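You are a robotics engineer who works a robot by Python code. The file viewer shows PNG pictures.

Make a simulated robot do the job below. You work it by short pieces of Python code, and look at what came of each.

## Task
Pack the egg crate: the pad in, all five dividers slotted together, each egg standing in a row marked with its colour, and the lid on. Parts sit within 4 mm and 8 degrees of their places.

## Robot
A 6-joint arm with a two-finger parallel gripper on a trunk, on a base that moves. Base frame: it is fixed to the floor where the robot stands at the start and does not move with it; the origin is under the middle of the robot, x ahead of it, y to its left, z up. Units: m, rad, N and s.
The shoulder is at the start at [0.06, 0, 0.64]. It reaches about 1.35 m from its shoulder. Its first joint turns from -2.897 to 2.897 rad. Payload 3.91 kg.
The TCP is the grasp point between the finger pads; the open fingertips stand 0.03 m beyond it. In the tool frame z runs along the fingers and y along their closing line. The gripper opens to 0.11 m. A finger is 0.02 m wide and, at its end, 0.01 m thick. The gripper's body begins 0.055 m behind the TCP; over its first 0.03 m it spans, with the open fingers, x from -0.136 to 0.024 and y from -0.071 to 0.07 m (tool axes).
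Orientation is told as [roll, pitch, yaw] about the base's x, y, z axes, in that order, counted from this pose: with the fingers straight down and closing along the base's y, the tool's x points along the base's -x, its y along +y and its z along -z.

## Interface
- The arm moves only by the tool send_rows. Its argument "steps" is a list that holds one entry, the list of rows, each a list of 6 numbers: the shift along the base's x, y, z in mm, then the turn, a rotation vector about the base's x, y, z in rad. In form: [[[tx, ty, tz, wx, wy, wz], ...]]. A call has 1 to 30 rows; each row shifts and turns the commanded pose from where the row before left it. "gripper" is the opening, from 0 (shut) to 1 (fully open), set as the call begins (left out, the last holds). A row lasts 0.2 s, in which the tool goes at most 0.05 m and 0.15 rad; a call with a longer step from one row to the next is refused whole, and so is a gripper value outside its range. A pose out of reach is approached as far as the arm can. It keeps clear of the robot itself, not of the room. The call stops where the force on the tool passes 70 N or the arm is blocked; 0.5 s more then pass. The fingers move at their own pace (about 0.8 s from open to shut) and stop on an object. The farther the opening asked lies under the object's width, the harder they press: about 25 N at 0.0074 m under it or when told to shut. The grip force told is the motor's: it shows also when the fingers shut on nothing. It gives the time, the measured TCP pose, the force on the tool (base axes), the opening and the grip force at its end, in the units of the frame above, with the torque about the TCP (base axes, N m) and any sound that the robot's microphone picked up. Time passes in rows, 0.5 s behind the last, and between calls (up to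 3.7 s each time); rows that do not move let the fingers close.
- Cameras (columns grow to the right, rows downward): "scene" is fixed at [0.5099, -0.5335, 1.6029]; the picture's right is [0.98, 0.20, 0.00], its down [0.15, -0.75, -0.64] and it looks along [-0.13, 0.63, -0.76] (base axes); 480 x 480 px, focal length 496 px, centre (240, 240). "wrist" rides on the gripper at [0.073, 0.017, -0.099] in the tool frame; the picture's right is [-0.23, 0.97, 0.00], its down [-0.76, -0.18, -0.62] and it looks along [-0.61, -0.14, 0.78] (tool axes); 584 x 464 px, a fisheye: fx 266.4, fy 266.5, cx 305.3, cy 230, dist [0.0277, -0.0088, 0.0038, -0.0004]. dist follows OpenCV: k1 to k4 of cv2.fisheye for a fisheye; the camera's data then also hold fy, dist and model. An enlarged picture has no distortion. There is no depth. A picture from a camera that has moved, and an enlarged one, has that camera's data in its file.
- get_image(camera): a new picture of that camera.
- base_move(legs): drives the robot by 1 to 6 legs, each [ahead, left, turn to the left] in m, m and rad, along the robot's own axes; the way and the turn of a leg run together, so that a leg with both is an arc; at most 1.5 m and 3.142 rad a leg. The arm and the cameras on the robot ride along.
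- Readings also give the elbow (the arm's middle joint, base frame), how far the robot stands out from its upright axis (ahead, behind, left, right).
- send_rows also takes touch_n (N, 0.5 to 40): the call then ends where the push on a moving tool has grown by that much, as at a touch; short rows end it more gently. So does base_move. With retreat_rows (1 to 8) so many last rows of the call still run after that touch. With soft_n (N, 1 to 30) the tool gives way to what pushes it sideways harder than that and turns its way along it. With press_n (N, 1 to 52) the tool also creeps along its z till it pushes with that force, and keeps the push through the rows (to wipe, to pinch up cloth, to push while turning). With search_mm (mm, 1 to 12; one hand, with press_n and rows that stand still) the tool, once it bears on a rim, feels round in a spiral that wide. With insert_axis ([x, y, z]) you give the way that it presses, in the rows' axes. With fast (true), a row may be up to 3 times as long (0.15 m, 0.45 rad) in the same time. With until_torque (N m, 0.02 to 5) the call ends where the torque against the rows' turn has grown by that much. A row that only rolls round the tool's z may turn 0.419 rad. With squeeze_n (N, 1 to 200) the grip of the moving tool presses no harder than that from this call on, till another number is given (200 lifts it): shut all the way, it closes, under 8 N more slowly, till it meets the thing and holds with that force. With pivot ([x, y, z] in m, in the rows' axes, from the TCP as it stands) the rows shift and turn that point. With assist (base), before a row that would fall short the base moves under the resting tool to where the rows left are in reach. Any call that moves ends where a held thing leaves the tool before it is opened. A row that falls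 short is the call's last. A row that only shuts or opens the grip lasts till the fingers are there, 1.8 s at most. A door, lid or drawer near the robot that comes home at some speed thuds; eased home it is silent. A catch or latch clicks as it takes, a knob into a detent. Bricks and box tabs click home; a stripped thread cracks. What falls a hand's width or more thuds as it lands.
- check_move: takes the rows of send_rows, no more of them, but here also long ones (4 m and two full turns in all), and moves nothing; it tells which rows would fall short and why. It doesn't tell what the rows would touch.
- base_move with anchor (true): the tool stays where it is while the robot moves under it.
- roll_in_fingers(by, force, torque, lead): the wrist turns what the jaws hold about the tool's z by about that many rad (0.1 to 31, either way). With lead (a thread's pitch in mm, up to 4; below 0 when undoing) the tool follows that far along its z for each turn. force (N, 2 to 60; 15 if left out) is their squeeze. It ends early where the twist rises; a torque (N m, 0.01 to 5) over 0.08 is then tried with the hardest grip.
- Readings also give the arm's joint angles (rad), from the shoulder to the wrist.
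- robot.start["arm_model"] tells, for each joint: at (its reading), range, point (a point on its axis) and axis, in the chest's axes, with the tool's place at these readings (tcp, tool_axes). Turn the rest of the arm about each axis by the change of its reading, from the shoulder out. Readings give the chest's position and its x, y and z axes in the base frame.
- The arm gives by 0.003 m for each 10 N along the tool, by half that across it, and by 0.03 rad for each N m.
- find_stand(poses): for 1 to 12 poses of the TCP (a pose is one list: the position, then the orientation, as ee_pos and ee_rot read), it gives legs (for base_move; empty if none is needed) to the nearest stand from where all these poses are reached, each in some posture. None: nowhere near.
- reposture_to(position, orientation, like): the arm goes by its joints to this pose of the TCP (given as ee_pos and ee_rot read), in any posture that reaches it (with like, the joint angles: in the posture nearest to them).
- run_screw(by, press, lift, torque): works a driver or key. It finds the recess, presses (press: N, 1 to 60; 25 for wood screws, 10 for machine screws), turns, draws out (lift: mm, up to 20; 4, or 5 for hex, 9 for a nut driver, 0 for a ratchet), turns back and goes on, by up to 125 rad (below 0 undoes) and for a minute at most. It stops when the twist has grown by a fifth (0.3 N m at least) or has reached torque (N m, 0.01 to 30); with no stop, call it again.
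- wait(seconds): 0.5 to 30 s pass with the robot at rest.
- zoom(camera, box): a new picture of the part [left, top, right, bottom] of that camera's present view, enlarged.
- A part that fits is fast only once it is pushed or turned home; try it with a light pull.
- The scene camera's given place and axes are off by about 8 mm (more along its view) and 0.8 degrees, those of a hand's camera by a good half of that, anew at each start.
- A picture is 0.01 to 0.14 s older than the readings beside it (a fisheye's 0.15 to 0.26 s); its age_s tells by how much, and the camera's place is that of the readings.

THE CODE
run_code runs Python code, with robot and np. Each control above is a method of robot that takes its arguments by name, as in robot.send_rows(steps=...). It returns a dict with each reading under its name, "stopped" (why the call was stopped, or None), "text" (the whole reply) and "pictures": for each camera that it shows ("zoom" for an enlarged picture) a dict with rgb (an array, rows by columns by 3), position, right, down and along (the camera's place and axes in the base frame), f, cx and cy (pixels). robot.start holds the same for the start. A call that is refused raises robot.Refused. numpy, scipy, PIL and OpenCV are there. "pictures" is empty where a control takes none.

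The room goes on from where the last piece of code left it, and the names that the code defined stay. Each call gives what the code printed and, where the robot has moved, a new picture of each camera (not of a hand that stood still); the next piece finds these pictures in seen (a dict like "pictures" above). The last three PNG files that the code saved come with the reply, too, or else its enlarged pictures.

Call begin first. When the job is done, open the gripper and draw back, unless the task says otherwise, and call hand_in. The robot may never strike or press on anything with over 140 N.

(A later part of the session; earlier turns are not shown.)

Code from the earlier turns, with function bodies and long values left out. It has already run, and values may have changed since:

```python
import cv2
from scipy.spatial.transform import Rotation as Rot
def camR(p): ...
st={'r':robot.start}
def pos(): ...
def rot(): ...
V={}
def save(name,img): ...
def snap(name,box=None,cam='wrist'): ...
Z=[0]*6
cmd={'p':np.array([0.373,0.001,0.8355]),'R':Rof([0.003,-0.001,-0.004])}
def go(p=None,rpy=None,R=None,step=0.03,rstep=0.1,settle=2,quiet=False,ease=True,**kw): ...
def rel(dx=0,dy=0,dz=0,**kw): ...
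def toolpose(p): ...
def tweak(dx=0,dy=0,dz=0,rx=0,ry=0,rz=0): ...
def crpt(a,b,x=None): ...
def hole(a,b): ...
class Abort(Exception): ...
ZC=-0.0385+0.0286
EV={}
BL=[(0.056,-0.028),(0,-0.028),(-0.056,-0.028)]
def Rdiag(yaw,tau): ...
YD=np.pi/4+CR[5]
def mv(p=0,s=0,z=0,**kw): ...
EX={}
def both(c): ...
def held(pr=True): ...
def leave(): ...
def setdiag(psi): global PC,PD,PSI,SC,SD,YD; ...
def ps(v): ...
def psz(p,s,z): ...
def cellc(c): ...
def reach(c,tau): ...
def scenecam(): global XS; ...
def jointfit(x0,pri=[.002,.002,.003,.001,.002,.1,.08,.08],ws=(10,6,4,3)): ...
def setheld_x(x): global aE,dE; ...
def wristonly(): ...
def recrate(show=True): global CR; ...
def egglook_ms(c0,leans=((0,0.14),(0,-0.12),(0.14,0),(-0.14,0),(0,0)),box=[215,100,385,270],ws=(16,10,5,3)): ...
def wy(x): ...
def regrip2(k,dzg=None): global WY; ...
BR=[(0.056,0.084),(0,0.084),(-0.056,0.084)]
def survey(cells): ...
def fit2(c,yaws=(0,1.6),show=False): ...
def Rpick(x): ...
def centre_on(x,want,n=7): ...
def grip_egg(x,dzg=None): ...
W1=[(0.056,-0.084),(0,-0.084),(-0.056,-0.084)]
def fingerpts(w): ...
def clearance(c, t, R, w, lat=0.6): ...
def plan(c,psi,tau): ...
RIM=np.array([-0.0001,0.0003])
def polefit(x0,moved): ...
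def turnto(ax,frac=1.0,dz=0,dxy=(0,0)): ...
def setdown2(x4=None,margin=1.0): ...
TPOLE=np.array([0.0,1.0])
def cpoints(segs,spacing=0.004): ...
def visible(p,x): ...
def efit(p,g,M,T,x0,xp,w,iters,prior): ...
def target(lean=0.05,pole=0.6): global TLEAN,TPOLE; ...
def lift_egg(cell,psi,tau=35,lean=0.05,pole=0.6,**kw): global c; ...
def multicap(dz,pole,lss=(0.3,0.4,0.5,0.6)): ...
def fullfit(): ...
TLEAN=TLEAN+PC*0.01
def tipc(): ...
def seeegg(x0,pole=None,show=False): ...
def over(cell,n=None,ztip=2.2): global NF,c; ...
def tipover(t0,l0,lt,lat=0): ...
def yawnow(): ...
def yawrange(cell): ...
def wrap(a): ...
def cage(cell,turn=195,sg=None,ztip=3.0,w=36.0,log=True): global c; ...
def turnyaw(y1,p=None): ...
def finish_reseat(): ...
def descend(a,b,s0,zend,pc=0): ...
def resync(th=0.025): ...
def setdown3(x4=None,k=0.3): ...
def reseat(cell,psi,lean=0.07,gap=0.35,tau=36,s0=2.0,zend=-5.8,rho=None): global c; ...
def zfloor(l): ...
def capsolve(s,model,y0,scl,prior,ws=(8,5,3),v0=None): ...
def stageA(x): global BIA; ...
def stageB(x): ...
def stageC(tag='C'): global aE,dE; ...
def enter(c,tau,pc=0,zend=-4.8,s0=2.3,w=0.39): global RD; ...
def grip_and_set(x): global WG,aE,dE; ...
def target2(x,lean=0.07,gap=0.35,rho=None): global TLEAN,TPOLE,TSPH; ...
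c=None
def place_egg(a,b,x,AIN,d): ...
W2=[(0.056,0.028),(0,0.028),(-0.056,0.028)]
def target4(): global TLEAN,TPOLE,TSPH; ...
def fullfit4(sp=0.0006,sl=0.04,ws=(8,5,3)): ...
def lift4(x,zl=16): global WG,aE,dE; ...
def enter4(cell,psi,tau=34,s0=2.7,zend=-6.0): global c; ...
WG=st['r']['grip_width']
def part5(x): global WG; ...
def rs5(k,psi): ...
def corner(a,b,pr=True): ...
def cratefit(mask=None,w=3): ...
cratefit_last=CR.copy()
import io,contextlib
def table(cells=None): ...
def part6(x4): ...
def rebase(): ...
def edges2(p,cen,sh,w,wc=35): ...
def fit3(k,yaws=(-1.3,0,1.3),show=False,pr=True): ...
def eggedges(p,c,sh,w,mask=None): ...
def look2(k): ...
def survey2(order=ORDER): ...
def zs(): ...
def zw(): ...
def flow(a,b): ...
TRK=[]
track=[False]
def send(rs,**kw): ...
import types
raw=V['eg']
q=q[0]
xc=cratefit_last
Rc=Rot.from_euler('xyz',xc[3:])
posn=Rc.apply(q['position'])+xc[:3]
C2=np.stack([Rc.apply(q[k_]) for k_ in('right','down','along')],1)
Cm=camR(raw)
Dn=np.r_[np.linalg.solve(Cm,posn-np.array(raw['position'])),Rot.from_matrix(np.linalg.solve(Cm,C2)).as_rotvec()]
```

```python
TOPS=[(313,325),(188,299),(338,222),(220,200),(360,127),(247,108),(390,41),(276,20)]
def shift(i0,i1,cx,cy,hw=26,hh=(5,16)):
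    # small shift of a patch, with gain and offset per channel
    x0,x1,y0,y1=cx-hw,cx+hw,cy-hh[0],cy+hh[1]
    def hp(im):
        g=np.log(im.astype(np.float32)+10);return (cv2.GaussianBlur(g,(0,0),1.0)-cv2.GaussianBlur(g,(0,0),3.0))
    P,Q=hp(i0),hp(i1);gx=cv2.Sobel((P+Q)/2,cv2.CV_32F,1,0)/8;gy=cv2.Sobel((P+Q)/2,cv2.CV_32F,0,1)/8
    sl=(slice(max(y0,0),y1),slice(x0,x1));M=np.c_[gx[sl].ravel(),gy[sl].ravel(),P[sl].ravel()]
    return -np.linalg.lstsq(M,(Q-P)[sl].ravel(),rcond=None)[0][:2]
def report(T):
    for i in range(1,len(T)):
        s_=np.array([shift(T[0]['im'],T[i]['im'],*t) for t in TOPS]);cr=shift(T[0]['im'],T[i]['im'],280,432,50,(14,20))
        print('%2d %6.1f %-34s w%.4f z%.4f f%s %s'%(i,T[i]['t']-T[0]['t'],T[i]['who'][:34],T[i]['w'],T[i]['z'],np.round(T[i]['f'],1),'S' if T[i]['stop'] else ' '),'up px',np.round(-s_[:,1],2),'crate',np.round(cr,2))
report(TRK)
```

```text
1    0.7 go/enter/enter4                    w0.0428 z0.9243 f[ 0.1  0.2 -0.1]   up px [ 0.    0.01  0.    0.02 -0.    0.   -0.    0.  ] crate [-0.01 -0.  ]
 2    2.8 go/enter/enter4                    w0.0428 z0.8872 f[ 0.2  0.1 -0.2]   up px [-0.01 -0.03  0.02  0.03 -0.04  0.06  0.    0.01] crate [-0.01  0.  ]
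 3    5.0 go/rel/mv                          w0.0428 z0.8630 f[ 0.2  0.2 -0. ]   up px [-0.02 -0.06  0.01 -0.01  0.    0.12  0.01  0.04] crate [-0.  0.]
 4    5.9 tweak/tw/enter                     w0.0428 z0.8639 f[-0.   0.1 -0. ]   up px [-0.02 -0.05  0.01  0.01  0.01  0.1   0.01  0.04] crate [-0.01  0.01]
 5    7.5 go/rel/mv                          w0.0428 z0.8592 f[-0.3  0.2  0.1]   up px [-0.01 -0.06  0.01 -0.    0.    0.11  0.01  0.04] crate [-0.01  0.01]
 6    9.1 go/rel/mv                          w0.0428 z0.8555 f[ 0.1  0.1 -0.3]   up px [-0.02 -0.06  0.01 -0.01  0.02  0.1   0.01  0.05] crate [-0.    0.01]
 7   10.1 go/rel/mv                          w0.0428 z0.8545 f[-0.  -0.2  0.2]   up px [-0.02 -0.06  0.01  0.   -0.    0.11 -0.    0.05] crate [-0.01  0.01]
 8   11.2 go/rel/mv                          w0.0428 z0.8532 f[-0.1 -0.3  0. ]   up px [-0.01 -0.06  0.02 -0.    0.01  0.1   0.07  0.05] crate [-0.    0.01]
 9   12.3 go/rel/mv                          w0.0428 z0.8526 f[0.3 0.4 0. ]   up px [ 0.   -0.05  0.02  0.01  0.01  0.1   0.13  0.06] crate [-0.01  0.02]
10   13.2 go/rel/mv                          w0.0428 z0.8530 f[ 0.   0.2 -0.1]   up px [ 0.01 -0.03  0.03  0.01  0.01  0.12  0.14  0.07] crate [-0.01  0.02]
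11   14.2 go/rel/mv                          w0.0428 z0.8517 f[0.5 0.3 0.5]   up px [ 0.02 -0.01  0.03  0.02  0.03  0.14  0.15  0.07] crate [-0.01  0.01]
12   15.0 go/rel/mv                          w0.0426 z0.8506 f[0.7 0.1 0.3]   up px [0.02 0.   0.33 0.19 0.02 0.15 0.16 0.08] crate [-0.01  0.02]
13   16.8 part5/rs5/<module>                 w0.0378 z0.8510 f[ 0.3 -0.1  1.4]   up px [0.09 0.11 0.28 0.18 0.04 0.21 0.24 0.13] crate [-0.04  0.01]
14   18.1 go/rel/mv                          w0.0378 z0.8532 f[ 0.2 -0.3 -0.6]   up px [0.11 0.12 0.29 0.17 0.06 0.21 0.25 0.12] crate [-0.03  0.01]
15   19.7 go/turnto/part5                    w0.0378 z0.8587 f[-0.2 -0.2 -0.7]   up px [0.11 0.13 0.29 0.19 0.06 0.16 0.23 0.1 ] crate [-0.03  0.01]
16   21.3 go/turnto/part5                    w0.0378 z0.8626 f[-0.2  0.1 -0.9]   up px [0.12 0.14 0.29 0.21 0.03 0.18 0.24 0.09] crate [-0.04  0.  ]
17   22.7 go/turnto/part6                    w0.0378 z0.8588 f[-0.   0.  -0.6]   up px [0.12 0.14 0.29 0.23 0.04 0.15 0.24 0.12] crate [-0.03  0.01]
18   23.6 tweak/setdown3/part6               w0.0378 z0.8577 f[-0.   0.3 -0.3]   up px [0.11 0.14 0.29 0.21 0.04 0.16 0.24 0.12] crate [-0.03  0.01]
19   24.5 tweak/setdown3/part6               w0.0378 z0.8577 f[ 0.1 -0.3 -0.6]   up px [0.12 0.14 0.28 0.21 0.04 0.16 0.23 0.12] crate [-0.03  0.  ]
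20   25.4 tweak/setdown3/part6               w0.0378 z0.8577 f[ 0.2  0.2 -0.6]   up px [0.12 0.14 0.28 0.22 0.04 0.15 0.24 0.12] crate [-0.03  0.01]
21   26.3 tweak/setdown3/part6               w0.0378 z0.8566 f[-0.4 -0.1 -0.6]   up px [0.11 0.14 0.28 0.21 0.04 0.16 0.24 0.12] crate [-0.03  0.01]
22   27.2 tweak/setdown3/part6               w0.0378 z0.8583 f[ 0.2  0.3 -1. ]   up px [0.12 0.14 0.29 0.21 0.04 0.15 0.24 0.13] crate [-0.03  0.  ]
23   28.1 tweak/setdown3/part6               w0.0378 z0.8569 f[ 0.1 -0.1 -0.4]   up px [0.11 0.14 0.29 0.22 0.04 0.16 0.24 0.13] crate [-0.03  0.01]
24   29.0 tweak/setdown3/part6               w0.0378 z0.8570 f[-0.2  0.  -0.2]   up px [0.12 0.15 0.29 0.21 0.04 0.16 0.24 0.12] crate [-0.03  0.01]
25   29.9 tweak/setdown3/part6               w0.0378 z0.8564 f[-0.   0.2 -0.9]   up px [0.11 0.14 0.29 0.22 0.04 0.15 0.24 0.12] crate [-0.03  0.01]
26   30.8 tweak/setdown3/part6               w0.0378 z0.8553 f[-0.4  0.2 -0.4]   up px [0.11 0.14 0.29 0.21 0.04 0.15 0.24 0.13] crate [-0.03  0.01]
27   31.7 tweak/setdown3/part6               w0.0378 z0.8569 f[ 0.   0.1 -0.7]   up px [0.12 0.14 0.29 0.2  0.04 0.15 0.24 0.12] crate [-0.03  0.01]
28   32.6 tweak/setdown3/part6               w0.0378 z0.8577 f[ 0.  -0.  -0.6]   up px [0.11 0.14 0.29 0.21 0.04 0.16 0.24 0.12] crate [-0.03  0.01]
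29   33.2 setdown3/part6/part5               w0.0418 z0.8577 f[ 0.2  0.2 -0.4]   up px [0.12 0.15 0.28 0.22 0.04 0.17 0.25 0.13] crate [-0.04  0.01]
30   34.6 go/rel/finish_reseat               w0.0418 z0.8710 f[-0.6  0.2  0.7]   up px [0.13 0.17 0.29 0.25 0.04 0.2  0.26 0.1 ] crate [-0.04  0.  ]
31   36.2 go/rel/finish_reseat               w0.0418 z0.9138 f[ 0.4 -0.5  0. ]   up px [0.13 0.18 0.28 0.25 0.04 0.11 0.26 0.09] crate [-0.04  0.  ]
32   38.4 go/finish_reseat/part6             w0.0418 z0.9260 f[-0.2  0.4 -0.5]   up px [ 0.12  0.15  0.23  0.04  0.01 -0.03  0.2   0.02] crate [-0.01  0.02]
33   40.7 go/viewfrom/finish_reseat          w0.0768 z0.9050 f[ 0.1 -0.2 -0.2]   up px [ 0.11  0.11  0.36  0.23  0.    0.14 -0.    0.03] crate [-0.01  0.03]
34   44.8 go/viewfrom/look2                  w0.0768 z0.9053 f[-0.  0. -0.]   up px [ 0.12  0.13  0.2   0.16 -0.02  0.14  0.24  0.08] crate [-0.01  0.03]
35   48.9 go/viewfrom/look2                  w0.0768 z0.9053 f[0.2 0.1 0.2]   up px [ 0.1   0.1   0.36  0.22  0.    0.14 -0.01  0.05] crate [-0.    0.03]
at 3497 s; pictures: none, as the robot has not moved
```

```python
def descend(a,b,s0,zend,pc=0):
    q=corner(a,b,pr=False);log=[]
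    for i in range(5):   # centre while still clear
        if abs(q[0]-pc*0.35)<0.5 and abs(q[1]-s0)<0.6 and q[2]<2.2: break
        mv((pc*0.35-q[0])*0.6,(s0-q[1])*0.55,(1.0-q[2])*0.75,step=0.0015,touch_n=1.5,ease=False,quiet=True);q=corner(a,b,pr=False)
    log.append(np.round(q,1).tolist())
    for i in range(6):
        dz=max(-4.6,(zend-q[2])*0.9)
        if q[2]<-2.5 and (abs(q[0])>1.3 or q[1]-s0>1.2): dz=0
        r=mv(-q[0]*0.65,(s0-q[1])*0.5,dz,step=0.0018,touch_n=1.5,ease=False,settle=1,quiet=True)
        q=corner(a,b,pr=False);log.append(np.round(q,1).tolist()+(['S'] if r['stopped'] else []))
        if (r['stopped'] and q[2]<zend+0.8) or q[2]<zend+0.6: break
        if r['stopped']:
            mv(-q[0]*0.6,(s0-q[1])*0.5-0.3,1.0,step=0.001,ease=False,settle=0,quiet=True);q=corner(a,b,pr=False)
    print('   in',log);return q
def ztneed():
    w=st['r']['grip_width']*1000+3.6
    e,ax=held(False);xc=corner.xc;t,Rt=toolpose(V['al']);Rr=Rot.from_euler('xyz',xc[3:]).inv().as_matrix()@Rt
    ce=np.r_[np.array(hole(*c))+(TSPH+10.5*ax[:2])/1000,ZC]
    need,gap,who=clearance(c,ce-Rr@dE,Rr,w,0.3);return max(2.5,need+0.8),gap,w
def setdown4():
    zt,gap,w=ztneed();good=0
    for i in range(22):
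        e,ax=held(False);u=e[:2]-10.5*ax[:2]-TSPH;f=st['r'].get('mean force') or [0,0,0]
        touch=np.hypot(f[0],f[1])>0.9 or f[2]>0.35
        if touch: print('   touch',np.round(f,1));zt+=0.6
        ok=np.hypot(*u)<0.42 and abs(u[1])<(0.22 if i<14 else 0.32) and e[2]<zt+1.2 and not touch
        if ok and good: break
        good=ok
        if ok: send([Z]*2);continue
        g=0.5 if np.abs(u).max()>0.6 else 0.7
        tweak(dx=-np.clip(u[0]*g,-1.5,1.5),dy=-np.clip(u[1]*g,-1.5,1.5),dz=1.0 if touch else np.clip((zt+0.3-e[2])*0.5,-2.0,0.6))
    else:
        e,ax=held(False);u=e[:2]-10.5*ax[:2]-TSPH
        if np.hypot(*u)>0.7: raise Abort('not settled')
    print('   zt',round(zt,1),'gap',round(gap,1),'tries',i,'off xy',np.round(u,2),'z',round(e[2],1),'lean',np.round(ax[:2],3))
    send([Z]*2,gripper=w/110)
    setdown3.last=(ps(e[:2]-28.5*ax[:2]-RIM*1000),ps(ax[:2]),e[2])
def part7(x):
    global WG
    send([Z]*5,gripper=0.0,squeeze_n=6.5);WG=w=st['r']['grip_width'];ff=st['r']['finger_force']
    if ff<3: send([Z]*1);WG=w=st['r']['grip_width']
    q=corner(*cellc(c),pr=False);x1=stageB(x);setheld_x(x1)
    r=mv(0,0,4.5,step=0.002,ease=False,settle=2,quiet=True)
    e,ax=held(False);print('   w',w,st['r']['grip_width'],ff,st['r'].get('mean force'))
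    if st['r']['grip_width']<0.0361: raise Abort('slid')
    part8()
def part8():
    e,ax=held(False)
    r=turnto(ax,0.4,dz=10-e[2],dxy=np.clip((TPOLE+26*TLEAN-e[:2])*0.4,-2,2));e,ax=held(False)
    if r['stopped']: raise Abort('touch in turn')
    if st['r']['grip_width']<0.0360: raise Abort('slid')
    r=turnto(ax,1.0,dz=19-e[2],dxy=np.clip((TPOLE+26*TLEAN-e[:2])*0.7,-3,3))
    if r['stopped']: raise Abort('touch in turn')
    if st['r']['grip_width']<0.0360: raise Abort('slid')
    x4=fullfit4(sp=0.001,sl=0.1,ws=(12,7,4,3));im1=fullfit4.im;setheld_x(x4);e,ax=held(False)
    r=turnto(ax,1.0,dz=17-e[2],dxy=np.clip((TSPH+10.5*TLEAN-e[:2])*0.7,-2.5,2.5))
    x4=fullfit4(sp=0.001,sl=0.06,ws=(6,4,3));save('m',np.hstack([im1,fullfit4.im]))
    if fullfit4.ni<42: raise Abort('poor fit')
    setheld_x(held.x+0.6*(x4-held.x));part9()
def part9():
    e,ax=held(False);zt,gap,w=ztneed()
    r=turnto(ax,1.0,dz=zt+2.5-e[2],dxy=np.clip((TSPH+10.5*TLEAN-e[:2])*0.7,-2.5,2.5))
    if r['stopped']: print('   touch in lowering');rel(dz=1.5,step=0.001,ease=False,settle=3,quiet=True)
    setdown4()
    with contextlib.redirect_stdout(io.StringIO()): finish_reseat()
    rebase();look2(c);x=EX[c];print('   sphere',np.round((x[:2]-hole(*c))*1000-10.5*x[6:],1),'pole',np.round((x[:2]-hole(*c))*1000-28.5*x[6:],1))
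def rs7(k,psi):
    enter4(k,np.radians(psi));part7(EX[c])
YLEAN=0.047;YSPH=np.array([-0.1,1.9])
TRK.clear();track[0]=True
try: rs7(W1[1],-45)
finally: track[0]=False
```

```text
section [1.7 5.2] lean [0.03 0.17]
   corner p,s,z [-0.7  2.1 31.7] crate [ 0.3699 -0.0046  0.8273 -0.0062]
   A bias p,z [-0.37  0.46] (25, 28)
   in [[0.2, 2.7, 0.5], [0.2, 2.6, -2.8], [0.8, 3.3, -4.8, 'S'], [0.3, 2.4, -4.4], [0.3, 2.2, -5.3, 'S']]
   B sphere [1.02 2.2 ] was [1.15 2.29] lean [0.024 0.157] was [0.027 0.168] (12, 32)
   w 0.0369 0.0369 5.9 [-0.33, 0.16, -0.52]
   full: shift p,s,z [-0.19  0.39 -0.28] lean change p,s [0.011 0.012] inl 65 72
   full: shift p,s,z [-0.01 -0.06 -0.04] lean change p,s [0. 0.] inl 64 72
   zt 4.2 gap 2.1 tries 2 off xy [-0.06 -0.07] z 4.9 lean [-0.006  0.048]
(0, -0.084) off [-0.9  2.9] 3.1 lean [-0.009  0.077] deg 4.4 (was 4.6 ) dil 0.1 dz [-0.3  0.9] inl 139 143
   sphere [-0.8  2.7] pole [-0.7  1.4]
at 3539 s; pictures: scene, wrist, m.png
```

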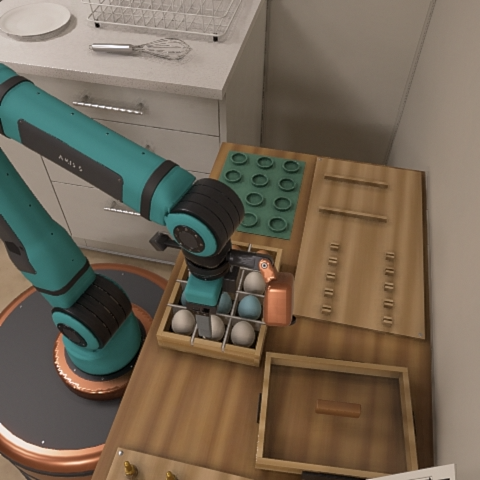

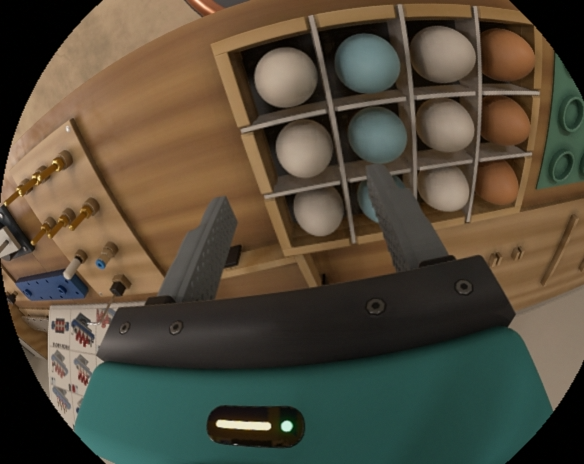

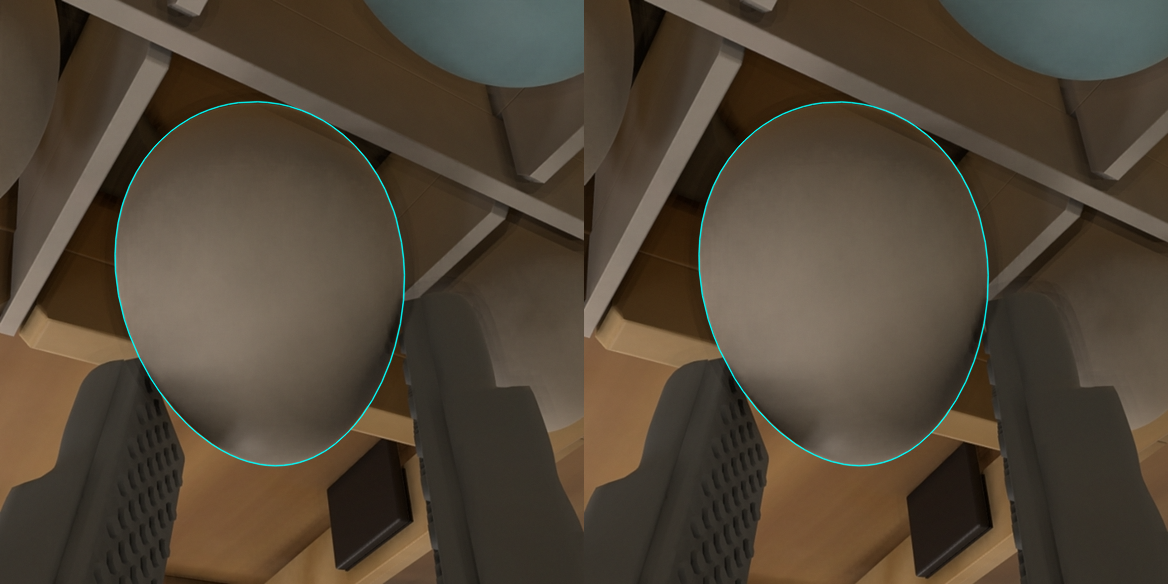

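```python
print([plan(W2[2],np.radians(p_),np.radians(34))[:2] for p_ in (-45,-135)])
rs7(W2[2],-45)
```

```text
[(array([2.4, 2.3]), array([0.08, 0.12])), (array([-2.3,  2.4]), array([-0.12,  0.08]))]
section [2.4 2.3] lean [0.08 0.12]
   corner p,s,z [-3.3  5.  34.8] crate [ 0.3713 -0.0044  0.826  -0.0044]
   A bias p,z [-0.19  1.  ] (13, 28)
   in [[0.6, 2.5, 1.6], [-1.2, 2.1, -3.4, 'S'], [0.5, 1.8, -2.9, 'S'], [0.3, 2.2, -3.7, 'S'], [1.1, 3.2, -3.7, 'S'], [-0.0, 2.1, -3.6, 'S'], [-0.0, 2.4, -3.8, 'S']]
Traceback (most recent call last):
  File "code237", line 2, in <module>
    rs7(W2[2],-45)
    ~~~^^^^^^^^^^^
  File "code236", line 69, in rs7
    enter4(k,np.radians(psi));part7(EX[c])
    ~~~~~~^^^^^^^^^^^^^^^^^^^
  File "code199", line 30, in enter4
    if q[2]>-5.2: raise Abort('shallow')
                  ^^^^^^^^^^^^^^^^^^^^^^
Abort: shallow
at 3565 s; pictures: scene, wrist, 4738_zoom.png
```

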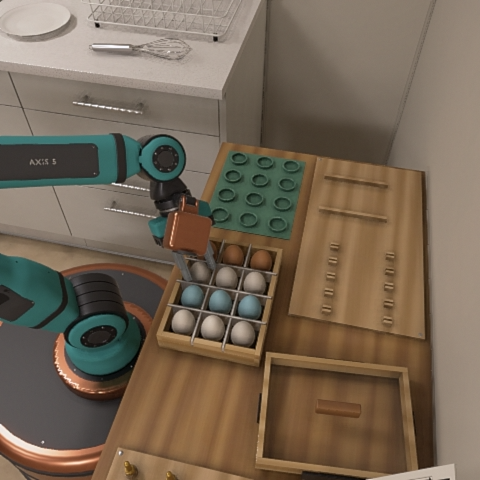

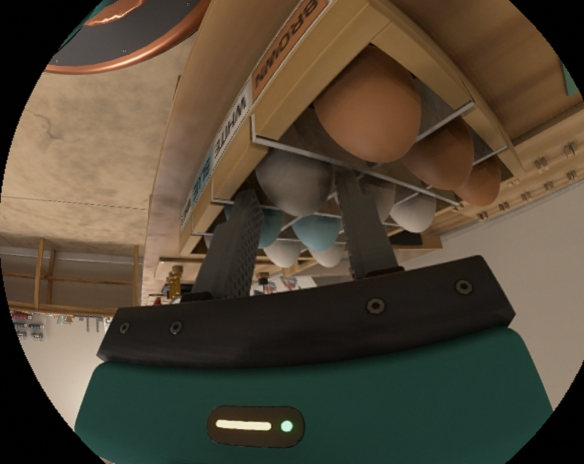

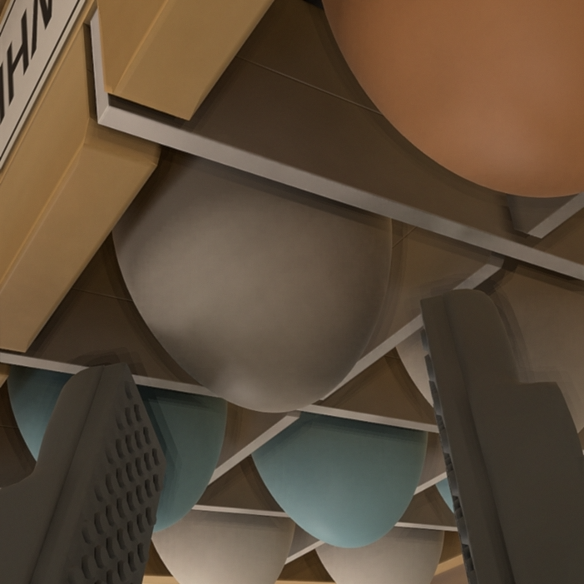

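```python
print(st['r']['text'][:420])
s_=snap('z',[205,115,395,255]);save('m',(255*(s_['rgb']/255.)**0.6).astype(np.uint8))
save('m2',robot.zoom(camera='scene',box=[165,235,235,305])['pictures']['zoom']['rgb'])
print(corner(*cellc(c)),cratefit.all)
```

```text
t: 3565.2
ee_pos: [0.308, 0.0319, 0.8538]
ee_rot: [0.004, -0.596, -0.792]
contact_force: [-0.4, -0.4, 0.1]
wrist_torque: [-0.03, 0.0, 0.0]
grip_width: 0.0431
finger_force: 0.0
joint angles: [-0.604, -0.681, 0.0, 2.531, -0.623, 1.239, 1.588]
elbow: [-0.2189, -0.1891, 1.1287]
joints allow a turn about the tool's z of: [1.396, -4.538]
robot x, y, heading: [-0.0027, 0.0018, -0.001]
stands out: [0.356, 0.316, 0.305, 0.305
   corner p,s,z [-0.3  2.2 -3. ] crate [ 0.3721 -0.0043  0.8262 -0.0002]
[-0.3261  2.1929 -2.9965] [([2.0, -0.2, 0.2], 258), ([2.0, -0.2, 0.2], 254), ([2.0, -0.2, 0.2], 253), ([2.0, -0.2, 0.2], 255)]
at 3565 s; pictures: m.png, m2.png
```

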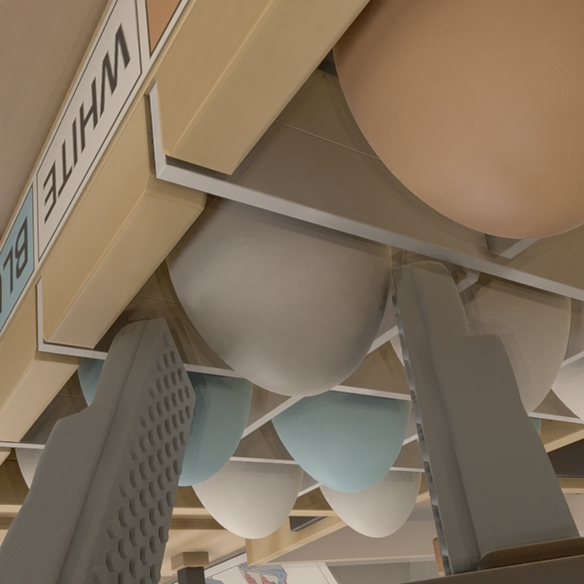

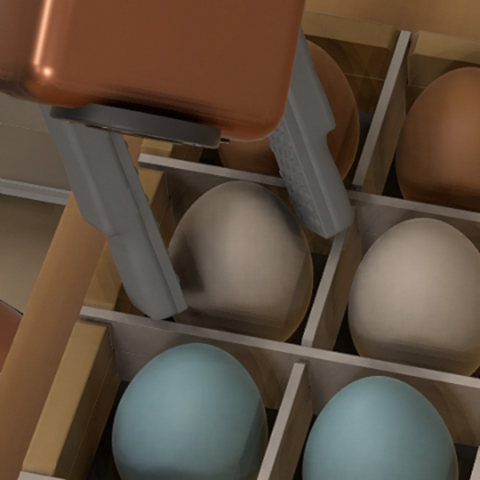

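```python
r=mv(-0.2,1.6,0.5,step=0.001,ease=False,settle=2,quiet=True);q=corner(*cellc(c))
for i in range(4):
    r=mv(-(q[0]+0.2)*0.5,(3.9-q[1])*0.5,max(-2.5,(-6-q[2])*0.9),step=0.0012,touch_n=1.5,ease=False,settle=1,quiet=True);q=corner(*cellc(c));print(r['stopped'] and 'S',r['contact_force'])
    if q[2]<-5.3 or r['stopped']: break
if q[2]<-5.2: part7(EX[c])
```

```text
corner p,s,z [-0.2  4.1 -1.5] crate [ 0.3712 -0.005   0.8254 -0.0022]
   corner p,s,z [-0.3  4.1 -4.6] crate [ 0.3713 -0.0039  0.8264 -0.0021]
None [-0.2, -0.3, 0.6]
   corner p,s,z [-0.4  4.4 -4.8] crate [ 0.3716 -0.0045  0.8263 -0.0018]
None [0.0, 0.1, 1.0]
   corner p,s,z [-0.6  4.3 -4.6] crate [ 0.3707 -0.0045  0.8244 -0.0007]
S [0.8, 0.1, 2.2]
at 3569 s; pictures: scene, wrist
```

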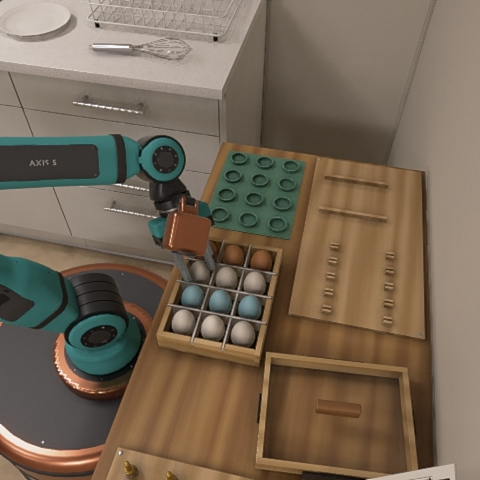

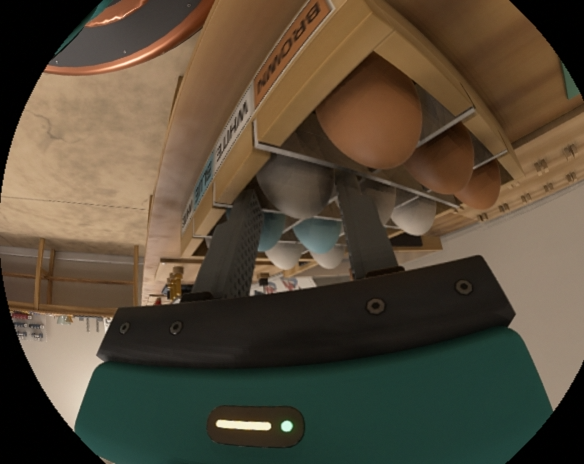

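```python
r=send([Z],gripper=0.358);q=corner(*cellc(c));print(r['grip_width'],r['contact_force'])
for i in range(2):
    if q[2]<-5.6: break
    r=mv(-q[0]*0.5,(3.5-q[1])*0.5,(-6.2-q[2])*0.9,step=0.0012,touch_n=1.5,ease=False,settle=1,quiet=True);q=corner(*cellc(c));print(r['stopped'] and 'S',r['contact_force'])
    if r['stopped']: break
if q[2]<-5.2: part7(EX[c])
```

```text
corner p,s,z [-0.9  3.9 -4.9] crate [ 0.3704 -0.0036  0.8242 -0.0012]
0.0402 [0.2, -0.7, 0.0]
   corner p,s,z [-0.4  4.2 -5.3] crate [ 0.3716 -0.004   0.8245 -0.0013]
None [0.2, 0.2, -0.2]
   corner p,s,z [ 0.4  3.8 -5.4] crate [ 0.3717 -0.0047  0.8244 -0.0021]
S [0.6, -0.2, 0.2]
   B sphere [1.21 1.43] was [1.61 0.78] lean [0.071 0.156] was [0.083 0.122] (12, 26)
   w 0.038 0.038 7.0 [0.03, -0.2, -0.36]
   full: shift p,s,z [-1.01  1.62  1.02] lean change p,s [0.112 0.008] inl 69 72
   full: shift p,s,z [0.03 0.28 0.21] lean change p,s [-0.004  0.008] inl 61 72
   zt 9.6 gap 2.2 tries 9 off xy [ 0.02 -0.06] z 9.5 lean [-0.001  0.04 ]
(-0.056, 0.028) off [0.8 2.4] 2.6 lean [0.011 0.105] deg 6.1 (was 5.9 ) dil 0.9 dz [ 0.1 -1.9] inl 142 144
   sphere [1.3 2.3] pole [1.1 0.4]
at 3604 s; pictures: scene, wrist, m.png
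```

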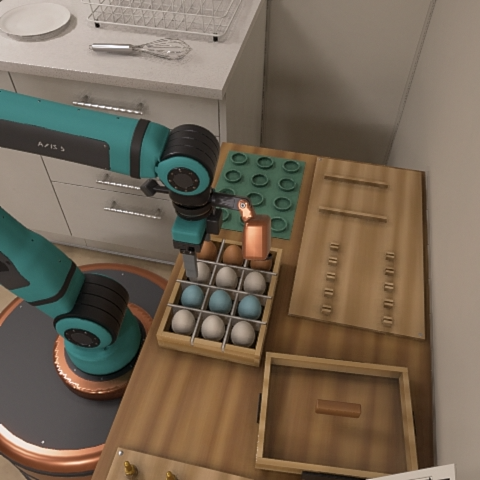

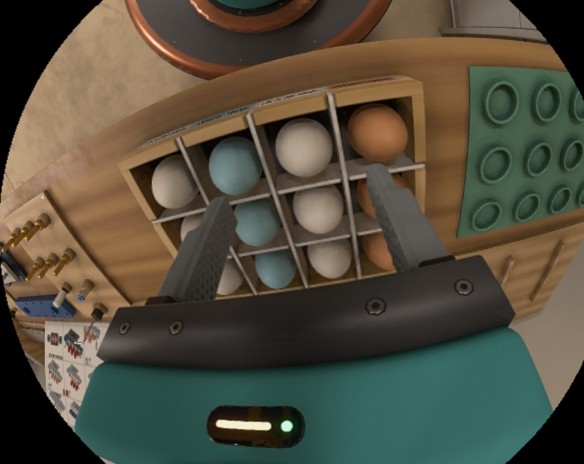

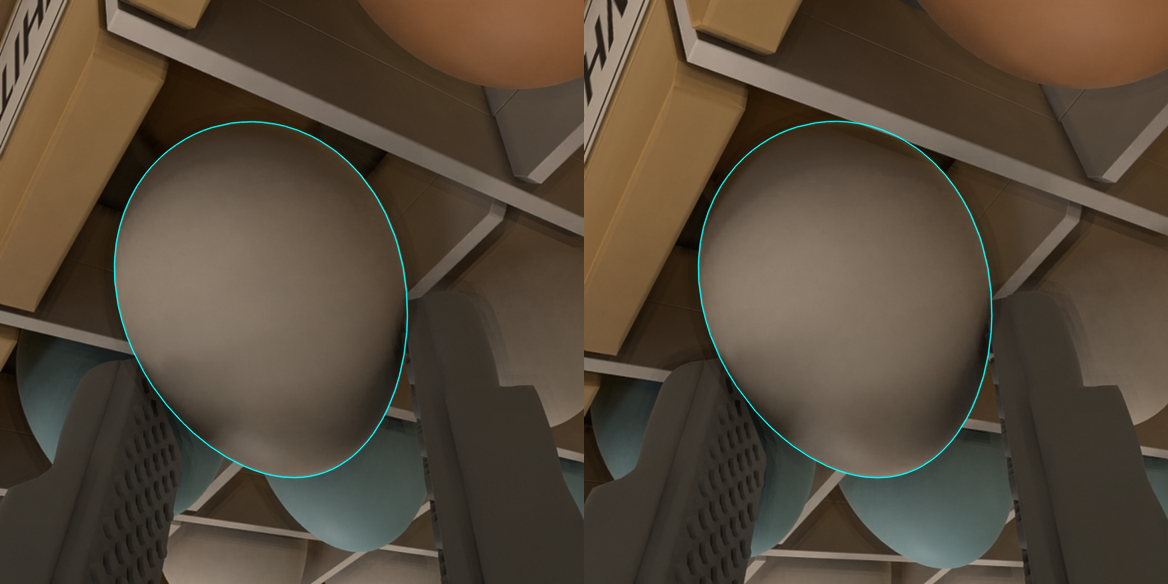

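```python
survey2()
```

```text
6.3 -> (0.056, 0.084) off [0.8 3. ] 3.1 lean [0.066 0.104] deg 7.0 (was 7.6 ) dil 1.1 dz [ 0.5 -0.4] inl 142 144
 7.7 -> (0, 0.084) off [-1.1  3.1] 3.3 lean [-0.008  0.144] deg 8.3 (was 8.5 ) dil 0.7 dz [ 1.  -0.7] inl 137 142
 7.6 -> (-0.056, 0.084) off [-0.   3.2] 3.2 lean [-0.002  0.152] deg 8.7 (was 8.7 ) dil 1.6 dz [-0.1 -2.6] inl 139 144
 7.3 -> (0.056, 0.028) off [-1.4  3.1] 3.4 lean [-0.04   0.131] deg 7.9 (was 7.7 ) dil 1.6 dz [-1.1 -2.4] inl 137 144
 5.8 -> (0, 0.028) off [-1.5  2.4] 2.8 lean [-0.036  0.102] deg 6.2 (was 6.2 ) dil 0.5 dz [ 0.6 -0.6] inl 136 144
 6.1 -> (-0.056, 0.028) off [0.7 2.3] 2.4 lean [0.011 0.105] deg 6.0 (was 6.0 ) dil 0.7 dz [ 0.3 -1.4] inl 139 144
 7.4 -> (0.056, -0.028) off [0.5 3.6] 3.7 lean [0.009 0.141] deg 8.1 (was 7.8 ) dil 1.0 dz [-1.2 -2. ] inl 144 144
 7.6 -> (0, -0.028) off [-0.8  2.9] 3.0 lean [-0.071  0.124] deg 8.2 (was 8.1 ) dil 0.2 dz [ 0.1 -0.2] inl 142 142
 8.6 -> (-0.056, -0.028) off [1.8 2.7] 3.3 lean [0.093 0.133] deg 9.3 (was 9.2 ) dil -0.0 dz [ 0.3 -0.7] inl 144 144
 6.1 -> (0.056, -0.084) off [-0.5  3.1] 3.2 lean [-0.023  0.12 ] deg 7.0 (was 6.7 ) dil 0.5 dz [-1.7 -1.5] inl 139 142
 4.4 -> (0, -0.084) off [-0.4  3. ] 3.0 lean [0.011 0.083] deg 4.8 (was 5.1 ) dil 0.1 dz [-0.4  1. ] inl 143 143
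 7.1 -> (-0.056, -0.084) off [0.8 3. ] 3.1 lean [0.016 0.154] deg 8.9 (was 8.8 ) dil 0.6 dz [-1.8 -0.6] inl 139 144
at 3654 s; pictures: scene, wrist, m.png
```

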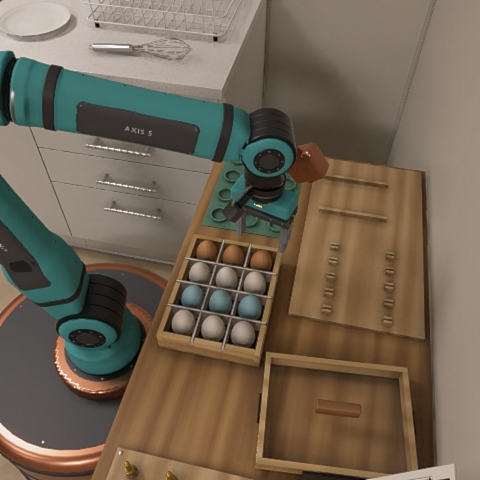

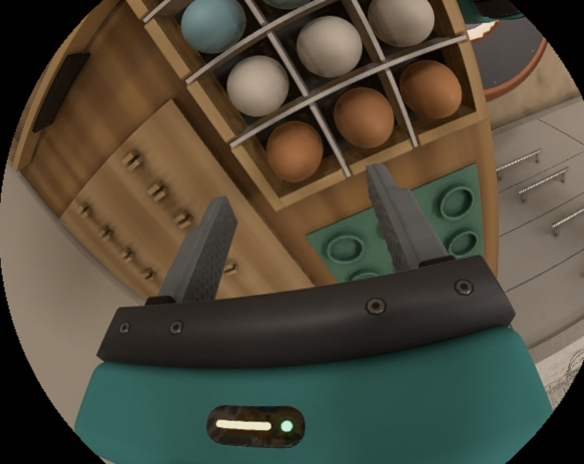

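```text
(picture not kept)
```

```python
def descend(a,b,s0,zend,pc=0):
    q=corner(a,b,pr=False);log=[];narrow=False
    for i in range(5):   # centre while still clear
        if abs(q[0]-pc*0.35)<0.5 and abs(q[1]-s0)<0.6 and q[2]<2.2: break
        mv((pc*0.35-q[0])*0.6,(s0-q[1])*0.55,(1.0-q[2])*0.75,step=0.0015,touch_n=1.5,ease=False,quiet=True);q=corner(a,b,pr=False)
    log.append(np.round(q,1).tolist())
    for i in range(5):
        dz=max(-4.2,(zend-q[2])*0.9);kw={}
        if q[2]<-2.5 and (abs(q[0])>1.3 or q[1]-s0>1.4): dz*=0.3
        if not narrow and (q[2]<-2.0 or (i and r['stopped'])): kw=dict(gripper=0.357);narrow=True
        r=mv(-q[0]*0.65,(s0-q[1])*0.5,dz,step=0.0014 if kw else 0.0018,touch_n=1.5,ease=False,settle=1,quiet=True,**kw)
        q=corner(a,b,pr=False);log.append(np.round(q,1).tolist()+(['S',r['contact_force']] if r['stopped'] else []))
        if (r['stopped'] and q[2]<zend+0.8) or q[2]<zend+0.6: break
    print('   in',log,st['r']['grip_width']);return q
def rs7(k,psi):
    if psi==-135:
        setdiag(np.radians(psi));go([cmd['p'][0],cmd['p'][1],0.93],step=0.012,settle=0,quiet=True)
        go([0.42,crpt(*k)[1],0.93],R=Rdiag(YD,np.radians(34)),step=0.02,rstep=0.11,settle=0,quiet=True,gripper=0.386);resync()
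    enter4(k,np.radians(psi),s0=2.9);part7(EX[c])
def creep(T):
    s_=np.array([shift(T[1]['im'],T[-1]['im'],*t) for t in TOPS]);return np.round(-s_[:,1],2)
TRK.clear();track[0]=True
try: rs7(BL[2],-135)
finally: track[0]=False
```

```text
!! ['out of reach, approached as far as the arm can: row 19 (row 19: joint 6 at its end (1 is at the shoulder); short by 0.003 m and 0.052 rad)']
   resync [-0.125 -0.206 -0.756]
section [-0.4  4.5] lean [-0.03  0.16]
!! ['out of reach, approached as far as the arm can: row 2 (row 2: joint 6 at its end (1 is at the shoulder); short by 0.007 m and 0.052 rad)']
   resync [-0.132 -0.211 -0.746]
Traceback (most recent call last):
  File "code242", line 23, in <module>
    try: rs7(BL[2],-135)
         ~~~^^^^^^^^^^^^
  File "code242", line 19, in rs7
    enter4(k,np.radians(psi),s0=2.9);part7(EX[c])
    ~~~~~~^^^^^^^^^^^^^^^^^^^^^^^^^^
  File "code199", line 29, in enter4
    q=enter(c,np.radians(tau),pc=sec[0]*0.8,s0=s0,zend=zend,w=0.386)
  File "code185", line 55, in enter
    if r['stopped'] or np.linalg.norm(pos()-cmd['p'])>0.008 or resync(): raise Abort('not there')
                                                                         ^^^^^^^^^^^^^^^^^^^^^^^^
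Abort: not there
at 3665 s; pictures: scene, wrist, 4915_zoom.png, 4917_zoom.png, 4919_zoom.png
```

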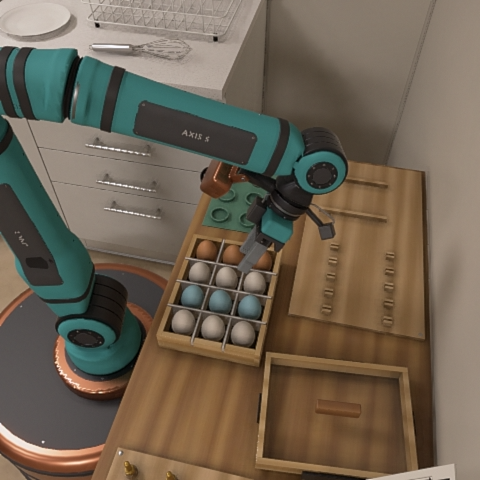

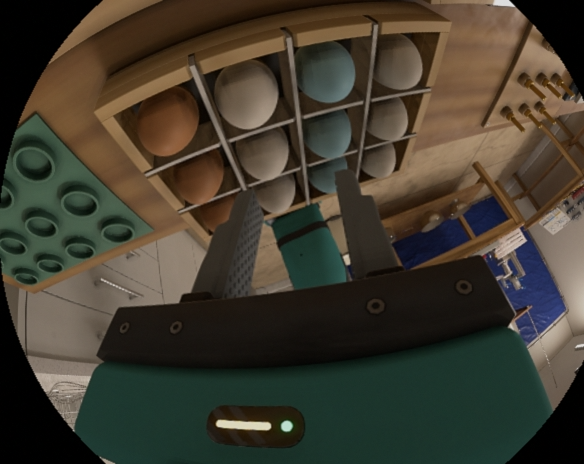

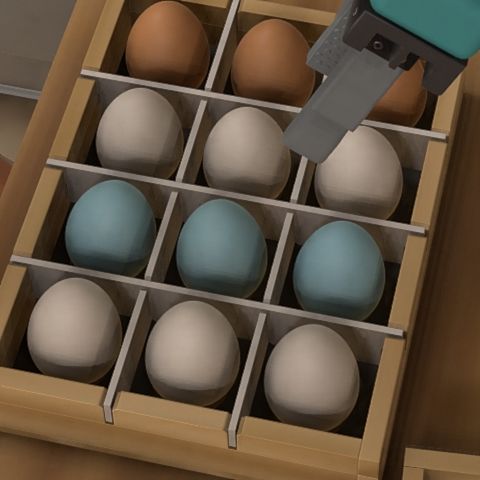

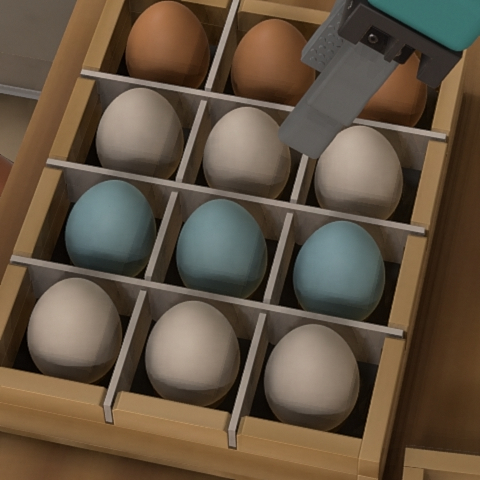

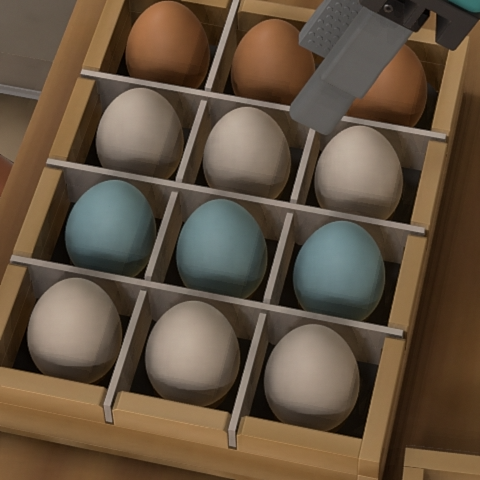

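```python
print(st['r']['ee_pos'],st['r']['ee_rot'])
cmd['p']=pos();cmd['R']=rot()
go([0.42,0.0,0.94],[0,0,1.5],step=0.015,rstep=0.11,settle=1);resync()
go([0.42,0.0,0.93],[0,0,0],step=0.015,rstep=0.12,settle=3);resync();rebase()
def rs7(k,psi):
    if psi==-135:
        setdiag(np.radians(psi));go([cmd['p'][0],cmd['p'][1],0.93],[0,0,0],step=0.012,rstep=0.12,settle=0,quiet=True)
        go([0.42,crpt(*k)[1],0.93],R=Rdiag(YD,np.radians(34)),step=0.02,rstep=0.11,settle=0,quiet=True,gripper=0.386);resync()
    enter4(k,np.radians(psi),s0=2.9);part7(EX[c])
TRK.clear();track[0]=True
try: rs7(BL[2],-135)
finally: track[0]=False
```

```text
[0.4153, 0.0287, 0.9178] [0.274, -0.473, -3.134]
t 3670.4 cmd [0.42 0.   0.94] err [ 1.2 -1.8 -1. ] rot [0.002, -0.002, 1.509] F [0.0, 0.1, -0.2] T [-0.01, 0.0, 0.0] w 0.0434 ff 0.2  
t 3674.0 cmd [ 0.42 -0.    0.93] err [ 1.2 -1.2 -1.6] rot [-0.005, -0.002, 0.01] F [0.16, -0.09, -0.19] T [0.0, 0.04, 0.04] w 0.0434 ff 0.1  
section [-0.4  4.5] lean [-0.03  0.16]
   corner p,s,z [-1.7 -0.2 32.5] crate [ 0.369  -0.0027  0.8261 -0.002 ]
   A bias p,z [0.46 0.24] (26, 32)
   in [[-0.4, 3.3, 1.6], [-0.4, 2.8, -2.4], [-0.8, 3.0, -6.6]] 0.0392
   B sphere [-1.02  2.13] was [-0.51  2.26] lean [-0.04   0.158] was [-0.028  0.16 ] (25, 31)
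   w 0.0379 0.0379 4.1 [-0.41, -0.02, -0.18]
   full: shift p,s,z [-0.05  0.29  0.19] lean change p,s [0.028 0.03 ] inl 69 72
   full: shift p,s,z [0.03 0.11 0.13] lean change p,s [0.002 0.006] inl 68 72
   zt 5.7 gap 1.5 tries 8 off xy [-0.03 -0.03] z 6.0 lean [-0.     0.051]
(-0.056, -0.028) off [1.3 3.4] 3.7 lean [0.041 0.146] deg 8.7 (was 8.1 ) dil -0.0 dz [ 0.8 -2.4] inl 143 144
   sphere [1.1 2.8] pole [0.4 0.2]
at 3727 s; pictures: scene, wrist, m.png
```

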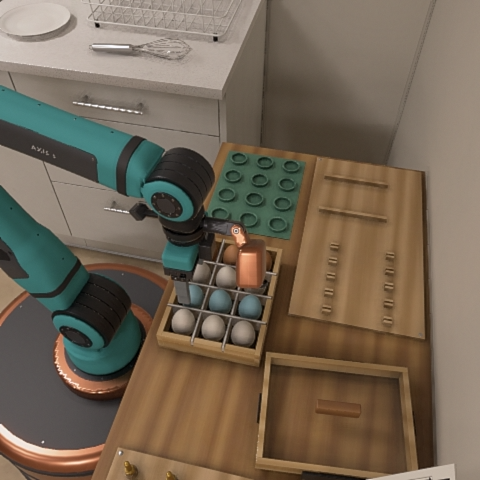

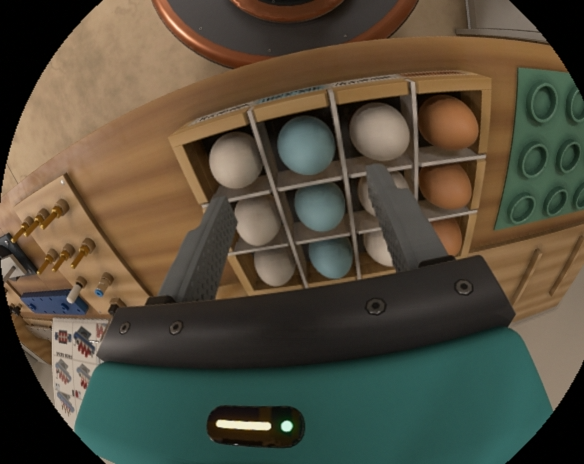

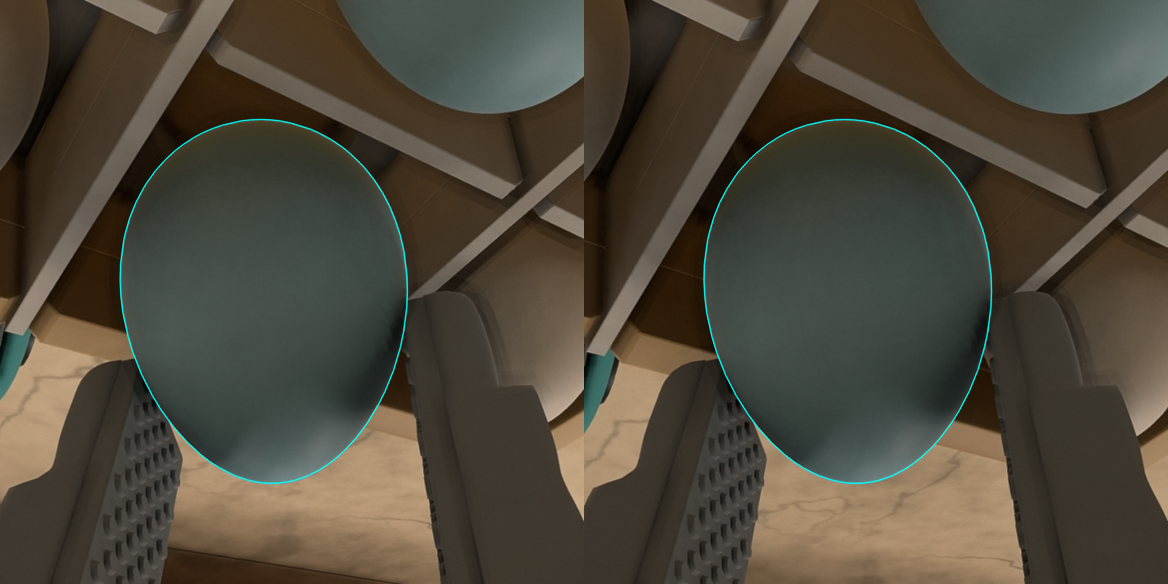

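```python
TOPS12=[(390,41),(276,20),(168,6),(360,127),(247,108),(137,87),(338,222),(220,200),(110,179),(313,325),(188,299),(76,279)]
PARK=[]
def park():
    go([0.372,0.10,0.93],[0,0,1.3],step=0.02,rstep=0.13,settle=2,quiet=True)
    im=zs()['rgb']
    if PARK:
        s_=np.array([shift(PARK[-1],im,*t,hw=20,hh=(4,9)) for t in TOPS12]);cr=shift(PARK[-1],im,280,432,50,(14,20))
        print('   creep px',np.round(-(s_[:,1]-cr[1]),2).tolist(),'median',round(float(np.median(-(s_[:,1]-cr[1]))),2),'crate',np.round(cr,2))
    PARK.append(im)
park()
YSPH=np.array([0.1,2.15]);YLEAN=0.045
rs7(BL[2],-45);park()
```

```text
section [4.4 1.5] lean [0.13 0.07]
   corner p,s,z [ 0.4 -0.3 29.5] crate [ 0.3707 -0.0042  0.8257 -0.0047]
   A bias p,z [-0.09  0.55] (26, 32)
   in [[1.5, 3.0, 1.1], [0.8, 2.7, -2.3], [0.4, 1.9, -6.0]] 0.04
   B sphere [1.   1.67] was [2.65 0.92] lean [0.061 0.147] was [0.132 0.074] (19, 30)
   w 0.0379 0.0379 7.2 [-0.1, 0.26, -0.13]
   full: shift p,s,z [-0.87  0.3   0.12] lean change p,s [ 0.084 -0.005] inl 68 72
   full: shift p,s,z [ 0.02  0.05 -0.  ] lean change p,s [-0.003 -0.004] inl 58 70
   zt 8.1 gap 2.2 tries 12 off xy [ 0.26 -0.15] z 8.2 lean [-0.002  0.039]
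(-0.056, -0.028) off [2.9 1.6] 3.3 lean [0.081 0.046] deg 5.3 (was 5.0 ) dil 0.5 dz [ 0.1 -2.6] inl 144 144
   sphere [2.3 2. ] pole [0.9 1.2]
   creep px [0.07000000029802322, 0.029999999329447746, 0.10999999940395355, 0.03999999910593033, 0.05999999865889549, 0.009999999776482582, 0.029999999329447746, 0.09000000357627869, -0.3100000023841858, 0.10999999940395355, 0.03999999910593033, 0.07000000029802322] median 0.05 crate [ 0.01 -0.  ]
at 3785 s; pictures: scene, wrist, m.png
```

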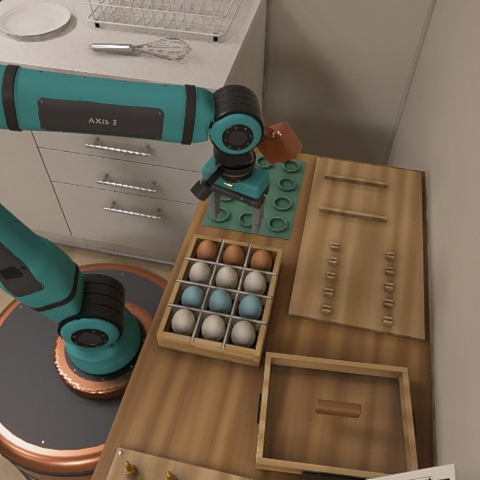

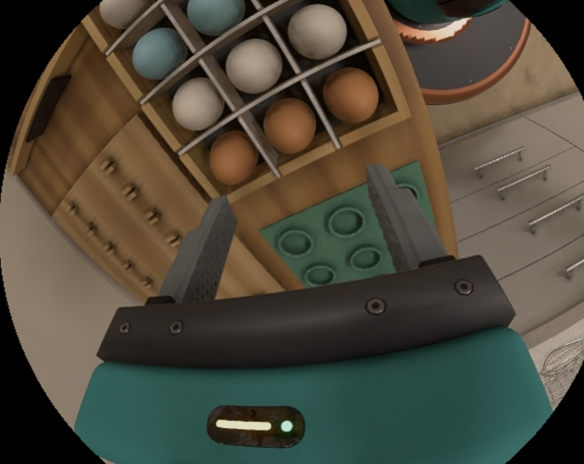

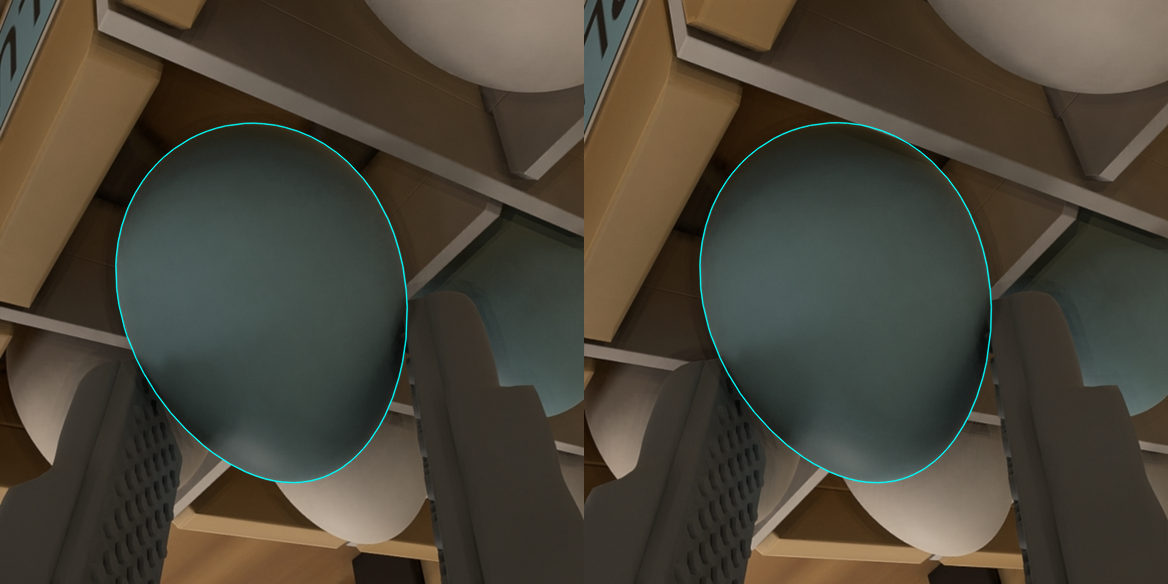

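```python
def park():
    go([0.372,0.10,0.93],[0,0,1.3],step=0.02,rstep=0.13,settle=2,quiet=True)
    im=zs()['rgb']
    if PARK:
        s_=np.array([shift(PARK[-1],im,*t,hw=20,hh=(4,9)) for t in TOPS12],float);cr=shift(PARK[-1],im,280,432,50,(14,20))
        print('   creep px',np.round(-(s_[:,1]-cr[1]),2).tolist(),'median',round(float(np.median(-(s_[:,1]-cr[1]))),2),'crate',np.round(cr,2))
    PARK.append(im)
YSPH=np.array([0.0,2.0]);YLEAN=0.047
rs7(W1[2],-45);park()
rs7(BR[2],-45);park()
```

```text
section [4.1 2. ] lean [0.12 0.1 ]
   corner p,s,z [-0.9  5.3 32.4] crate [ 0.37   -0.0024  0.8267 -0.0027]
   A bias p,z [-0.12 -0.05] (12, 28)
!! ['out of reach, approached as far as the arm can: row 1 (row 1: joint 3 at its end (1 is at the shoulder); short by 0.003 m and 0.0 rad)']
   in [[1.3, 3.0, 1.1], [0.6, 3.8, -2.4], [1.2, 1.9, -3.2], [0.1, 2.0, -3.6], [1.9, 2.1, -4.8], [1.5, 2.3, -5.1, 'S', [0.5, -0.5, -0.1]]] 0.0401
Traceback (most recent call last):
  File "code245", line 9, in <module>
    rs7(W1[2],-45);park()
    ~~~^^^^^^^^^^^
  File "code243", line 9, in rs7
    enter4(k,np.radians(psi),s0=2.9);part7(EX[c])
    ~~~~~~^^^^^^^^^^^^^^^^^^^^^^^^^^
  File "code199", line 30, in enter4
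    if q[2]>-5.2: raise Abort('shallow')
                  ^^^^^^^^^^^^^^^^^^^^^^
Abort: shallow
at 3804 s; pictures: scene, wrist, 5119_zoom.png
```

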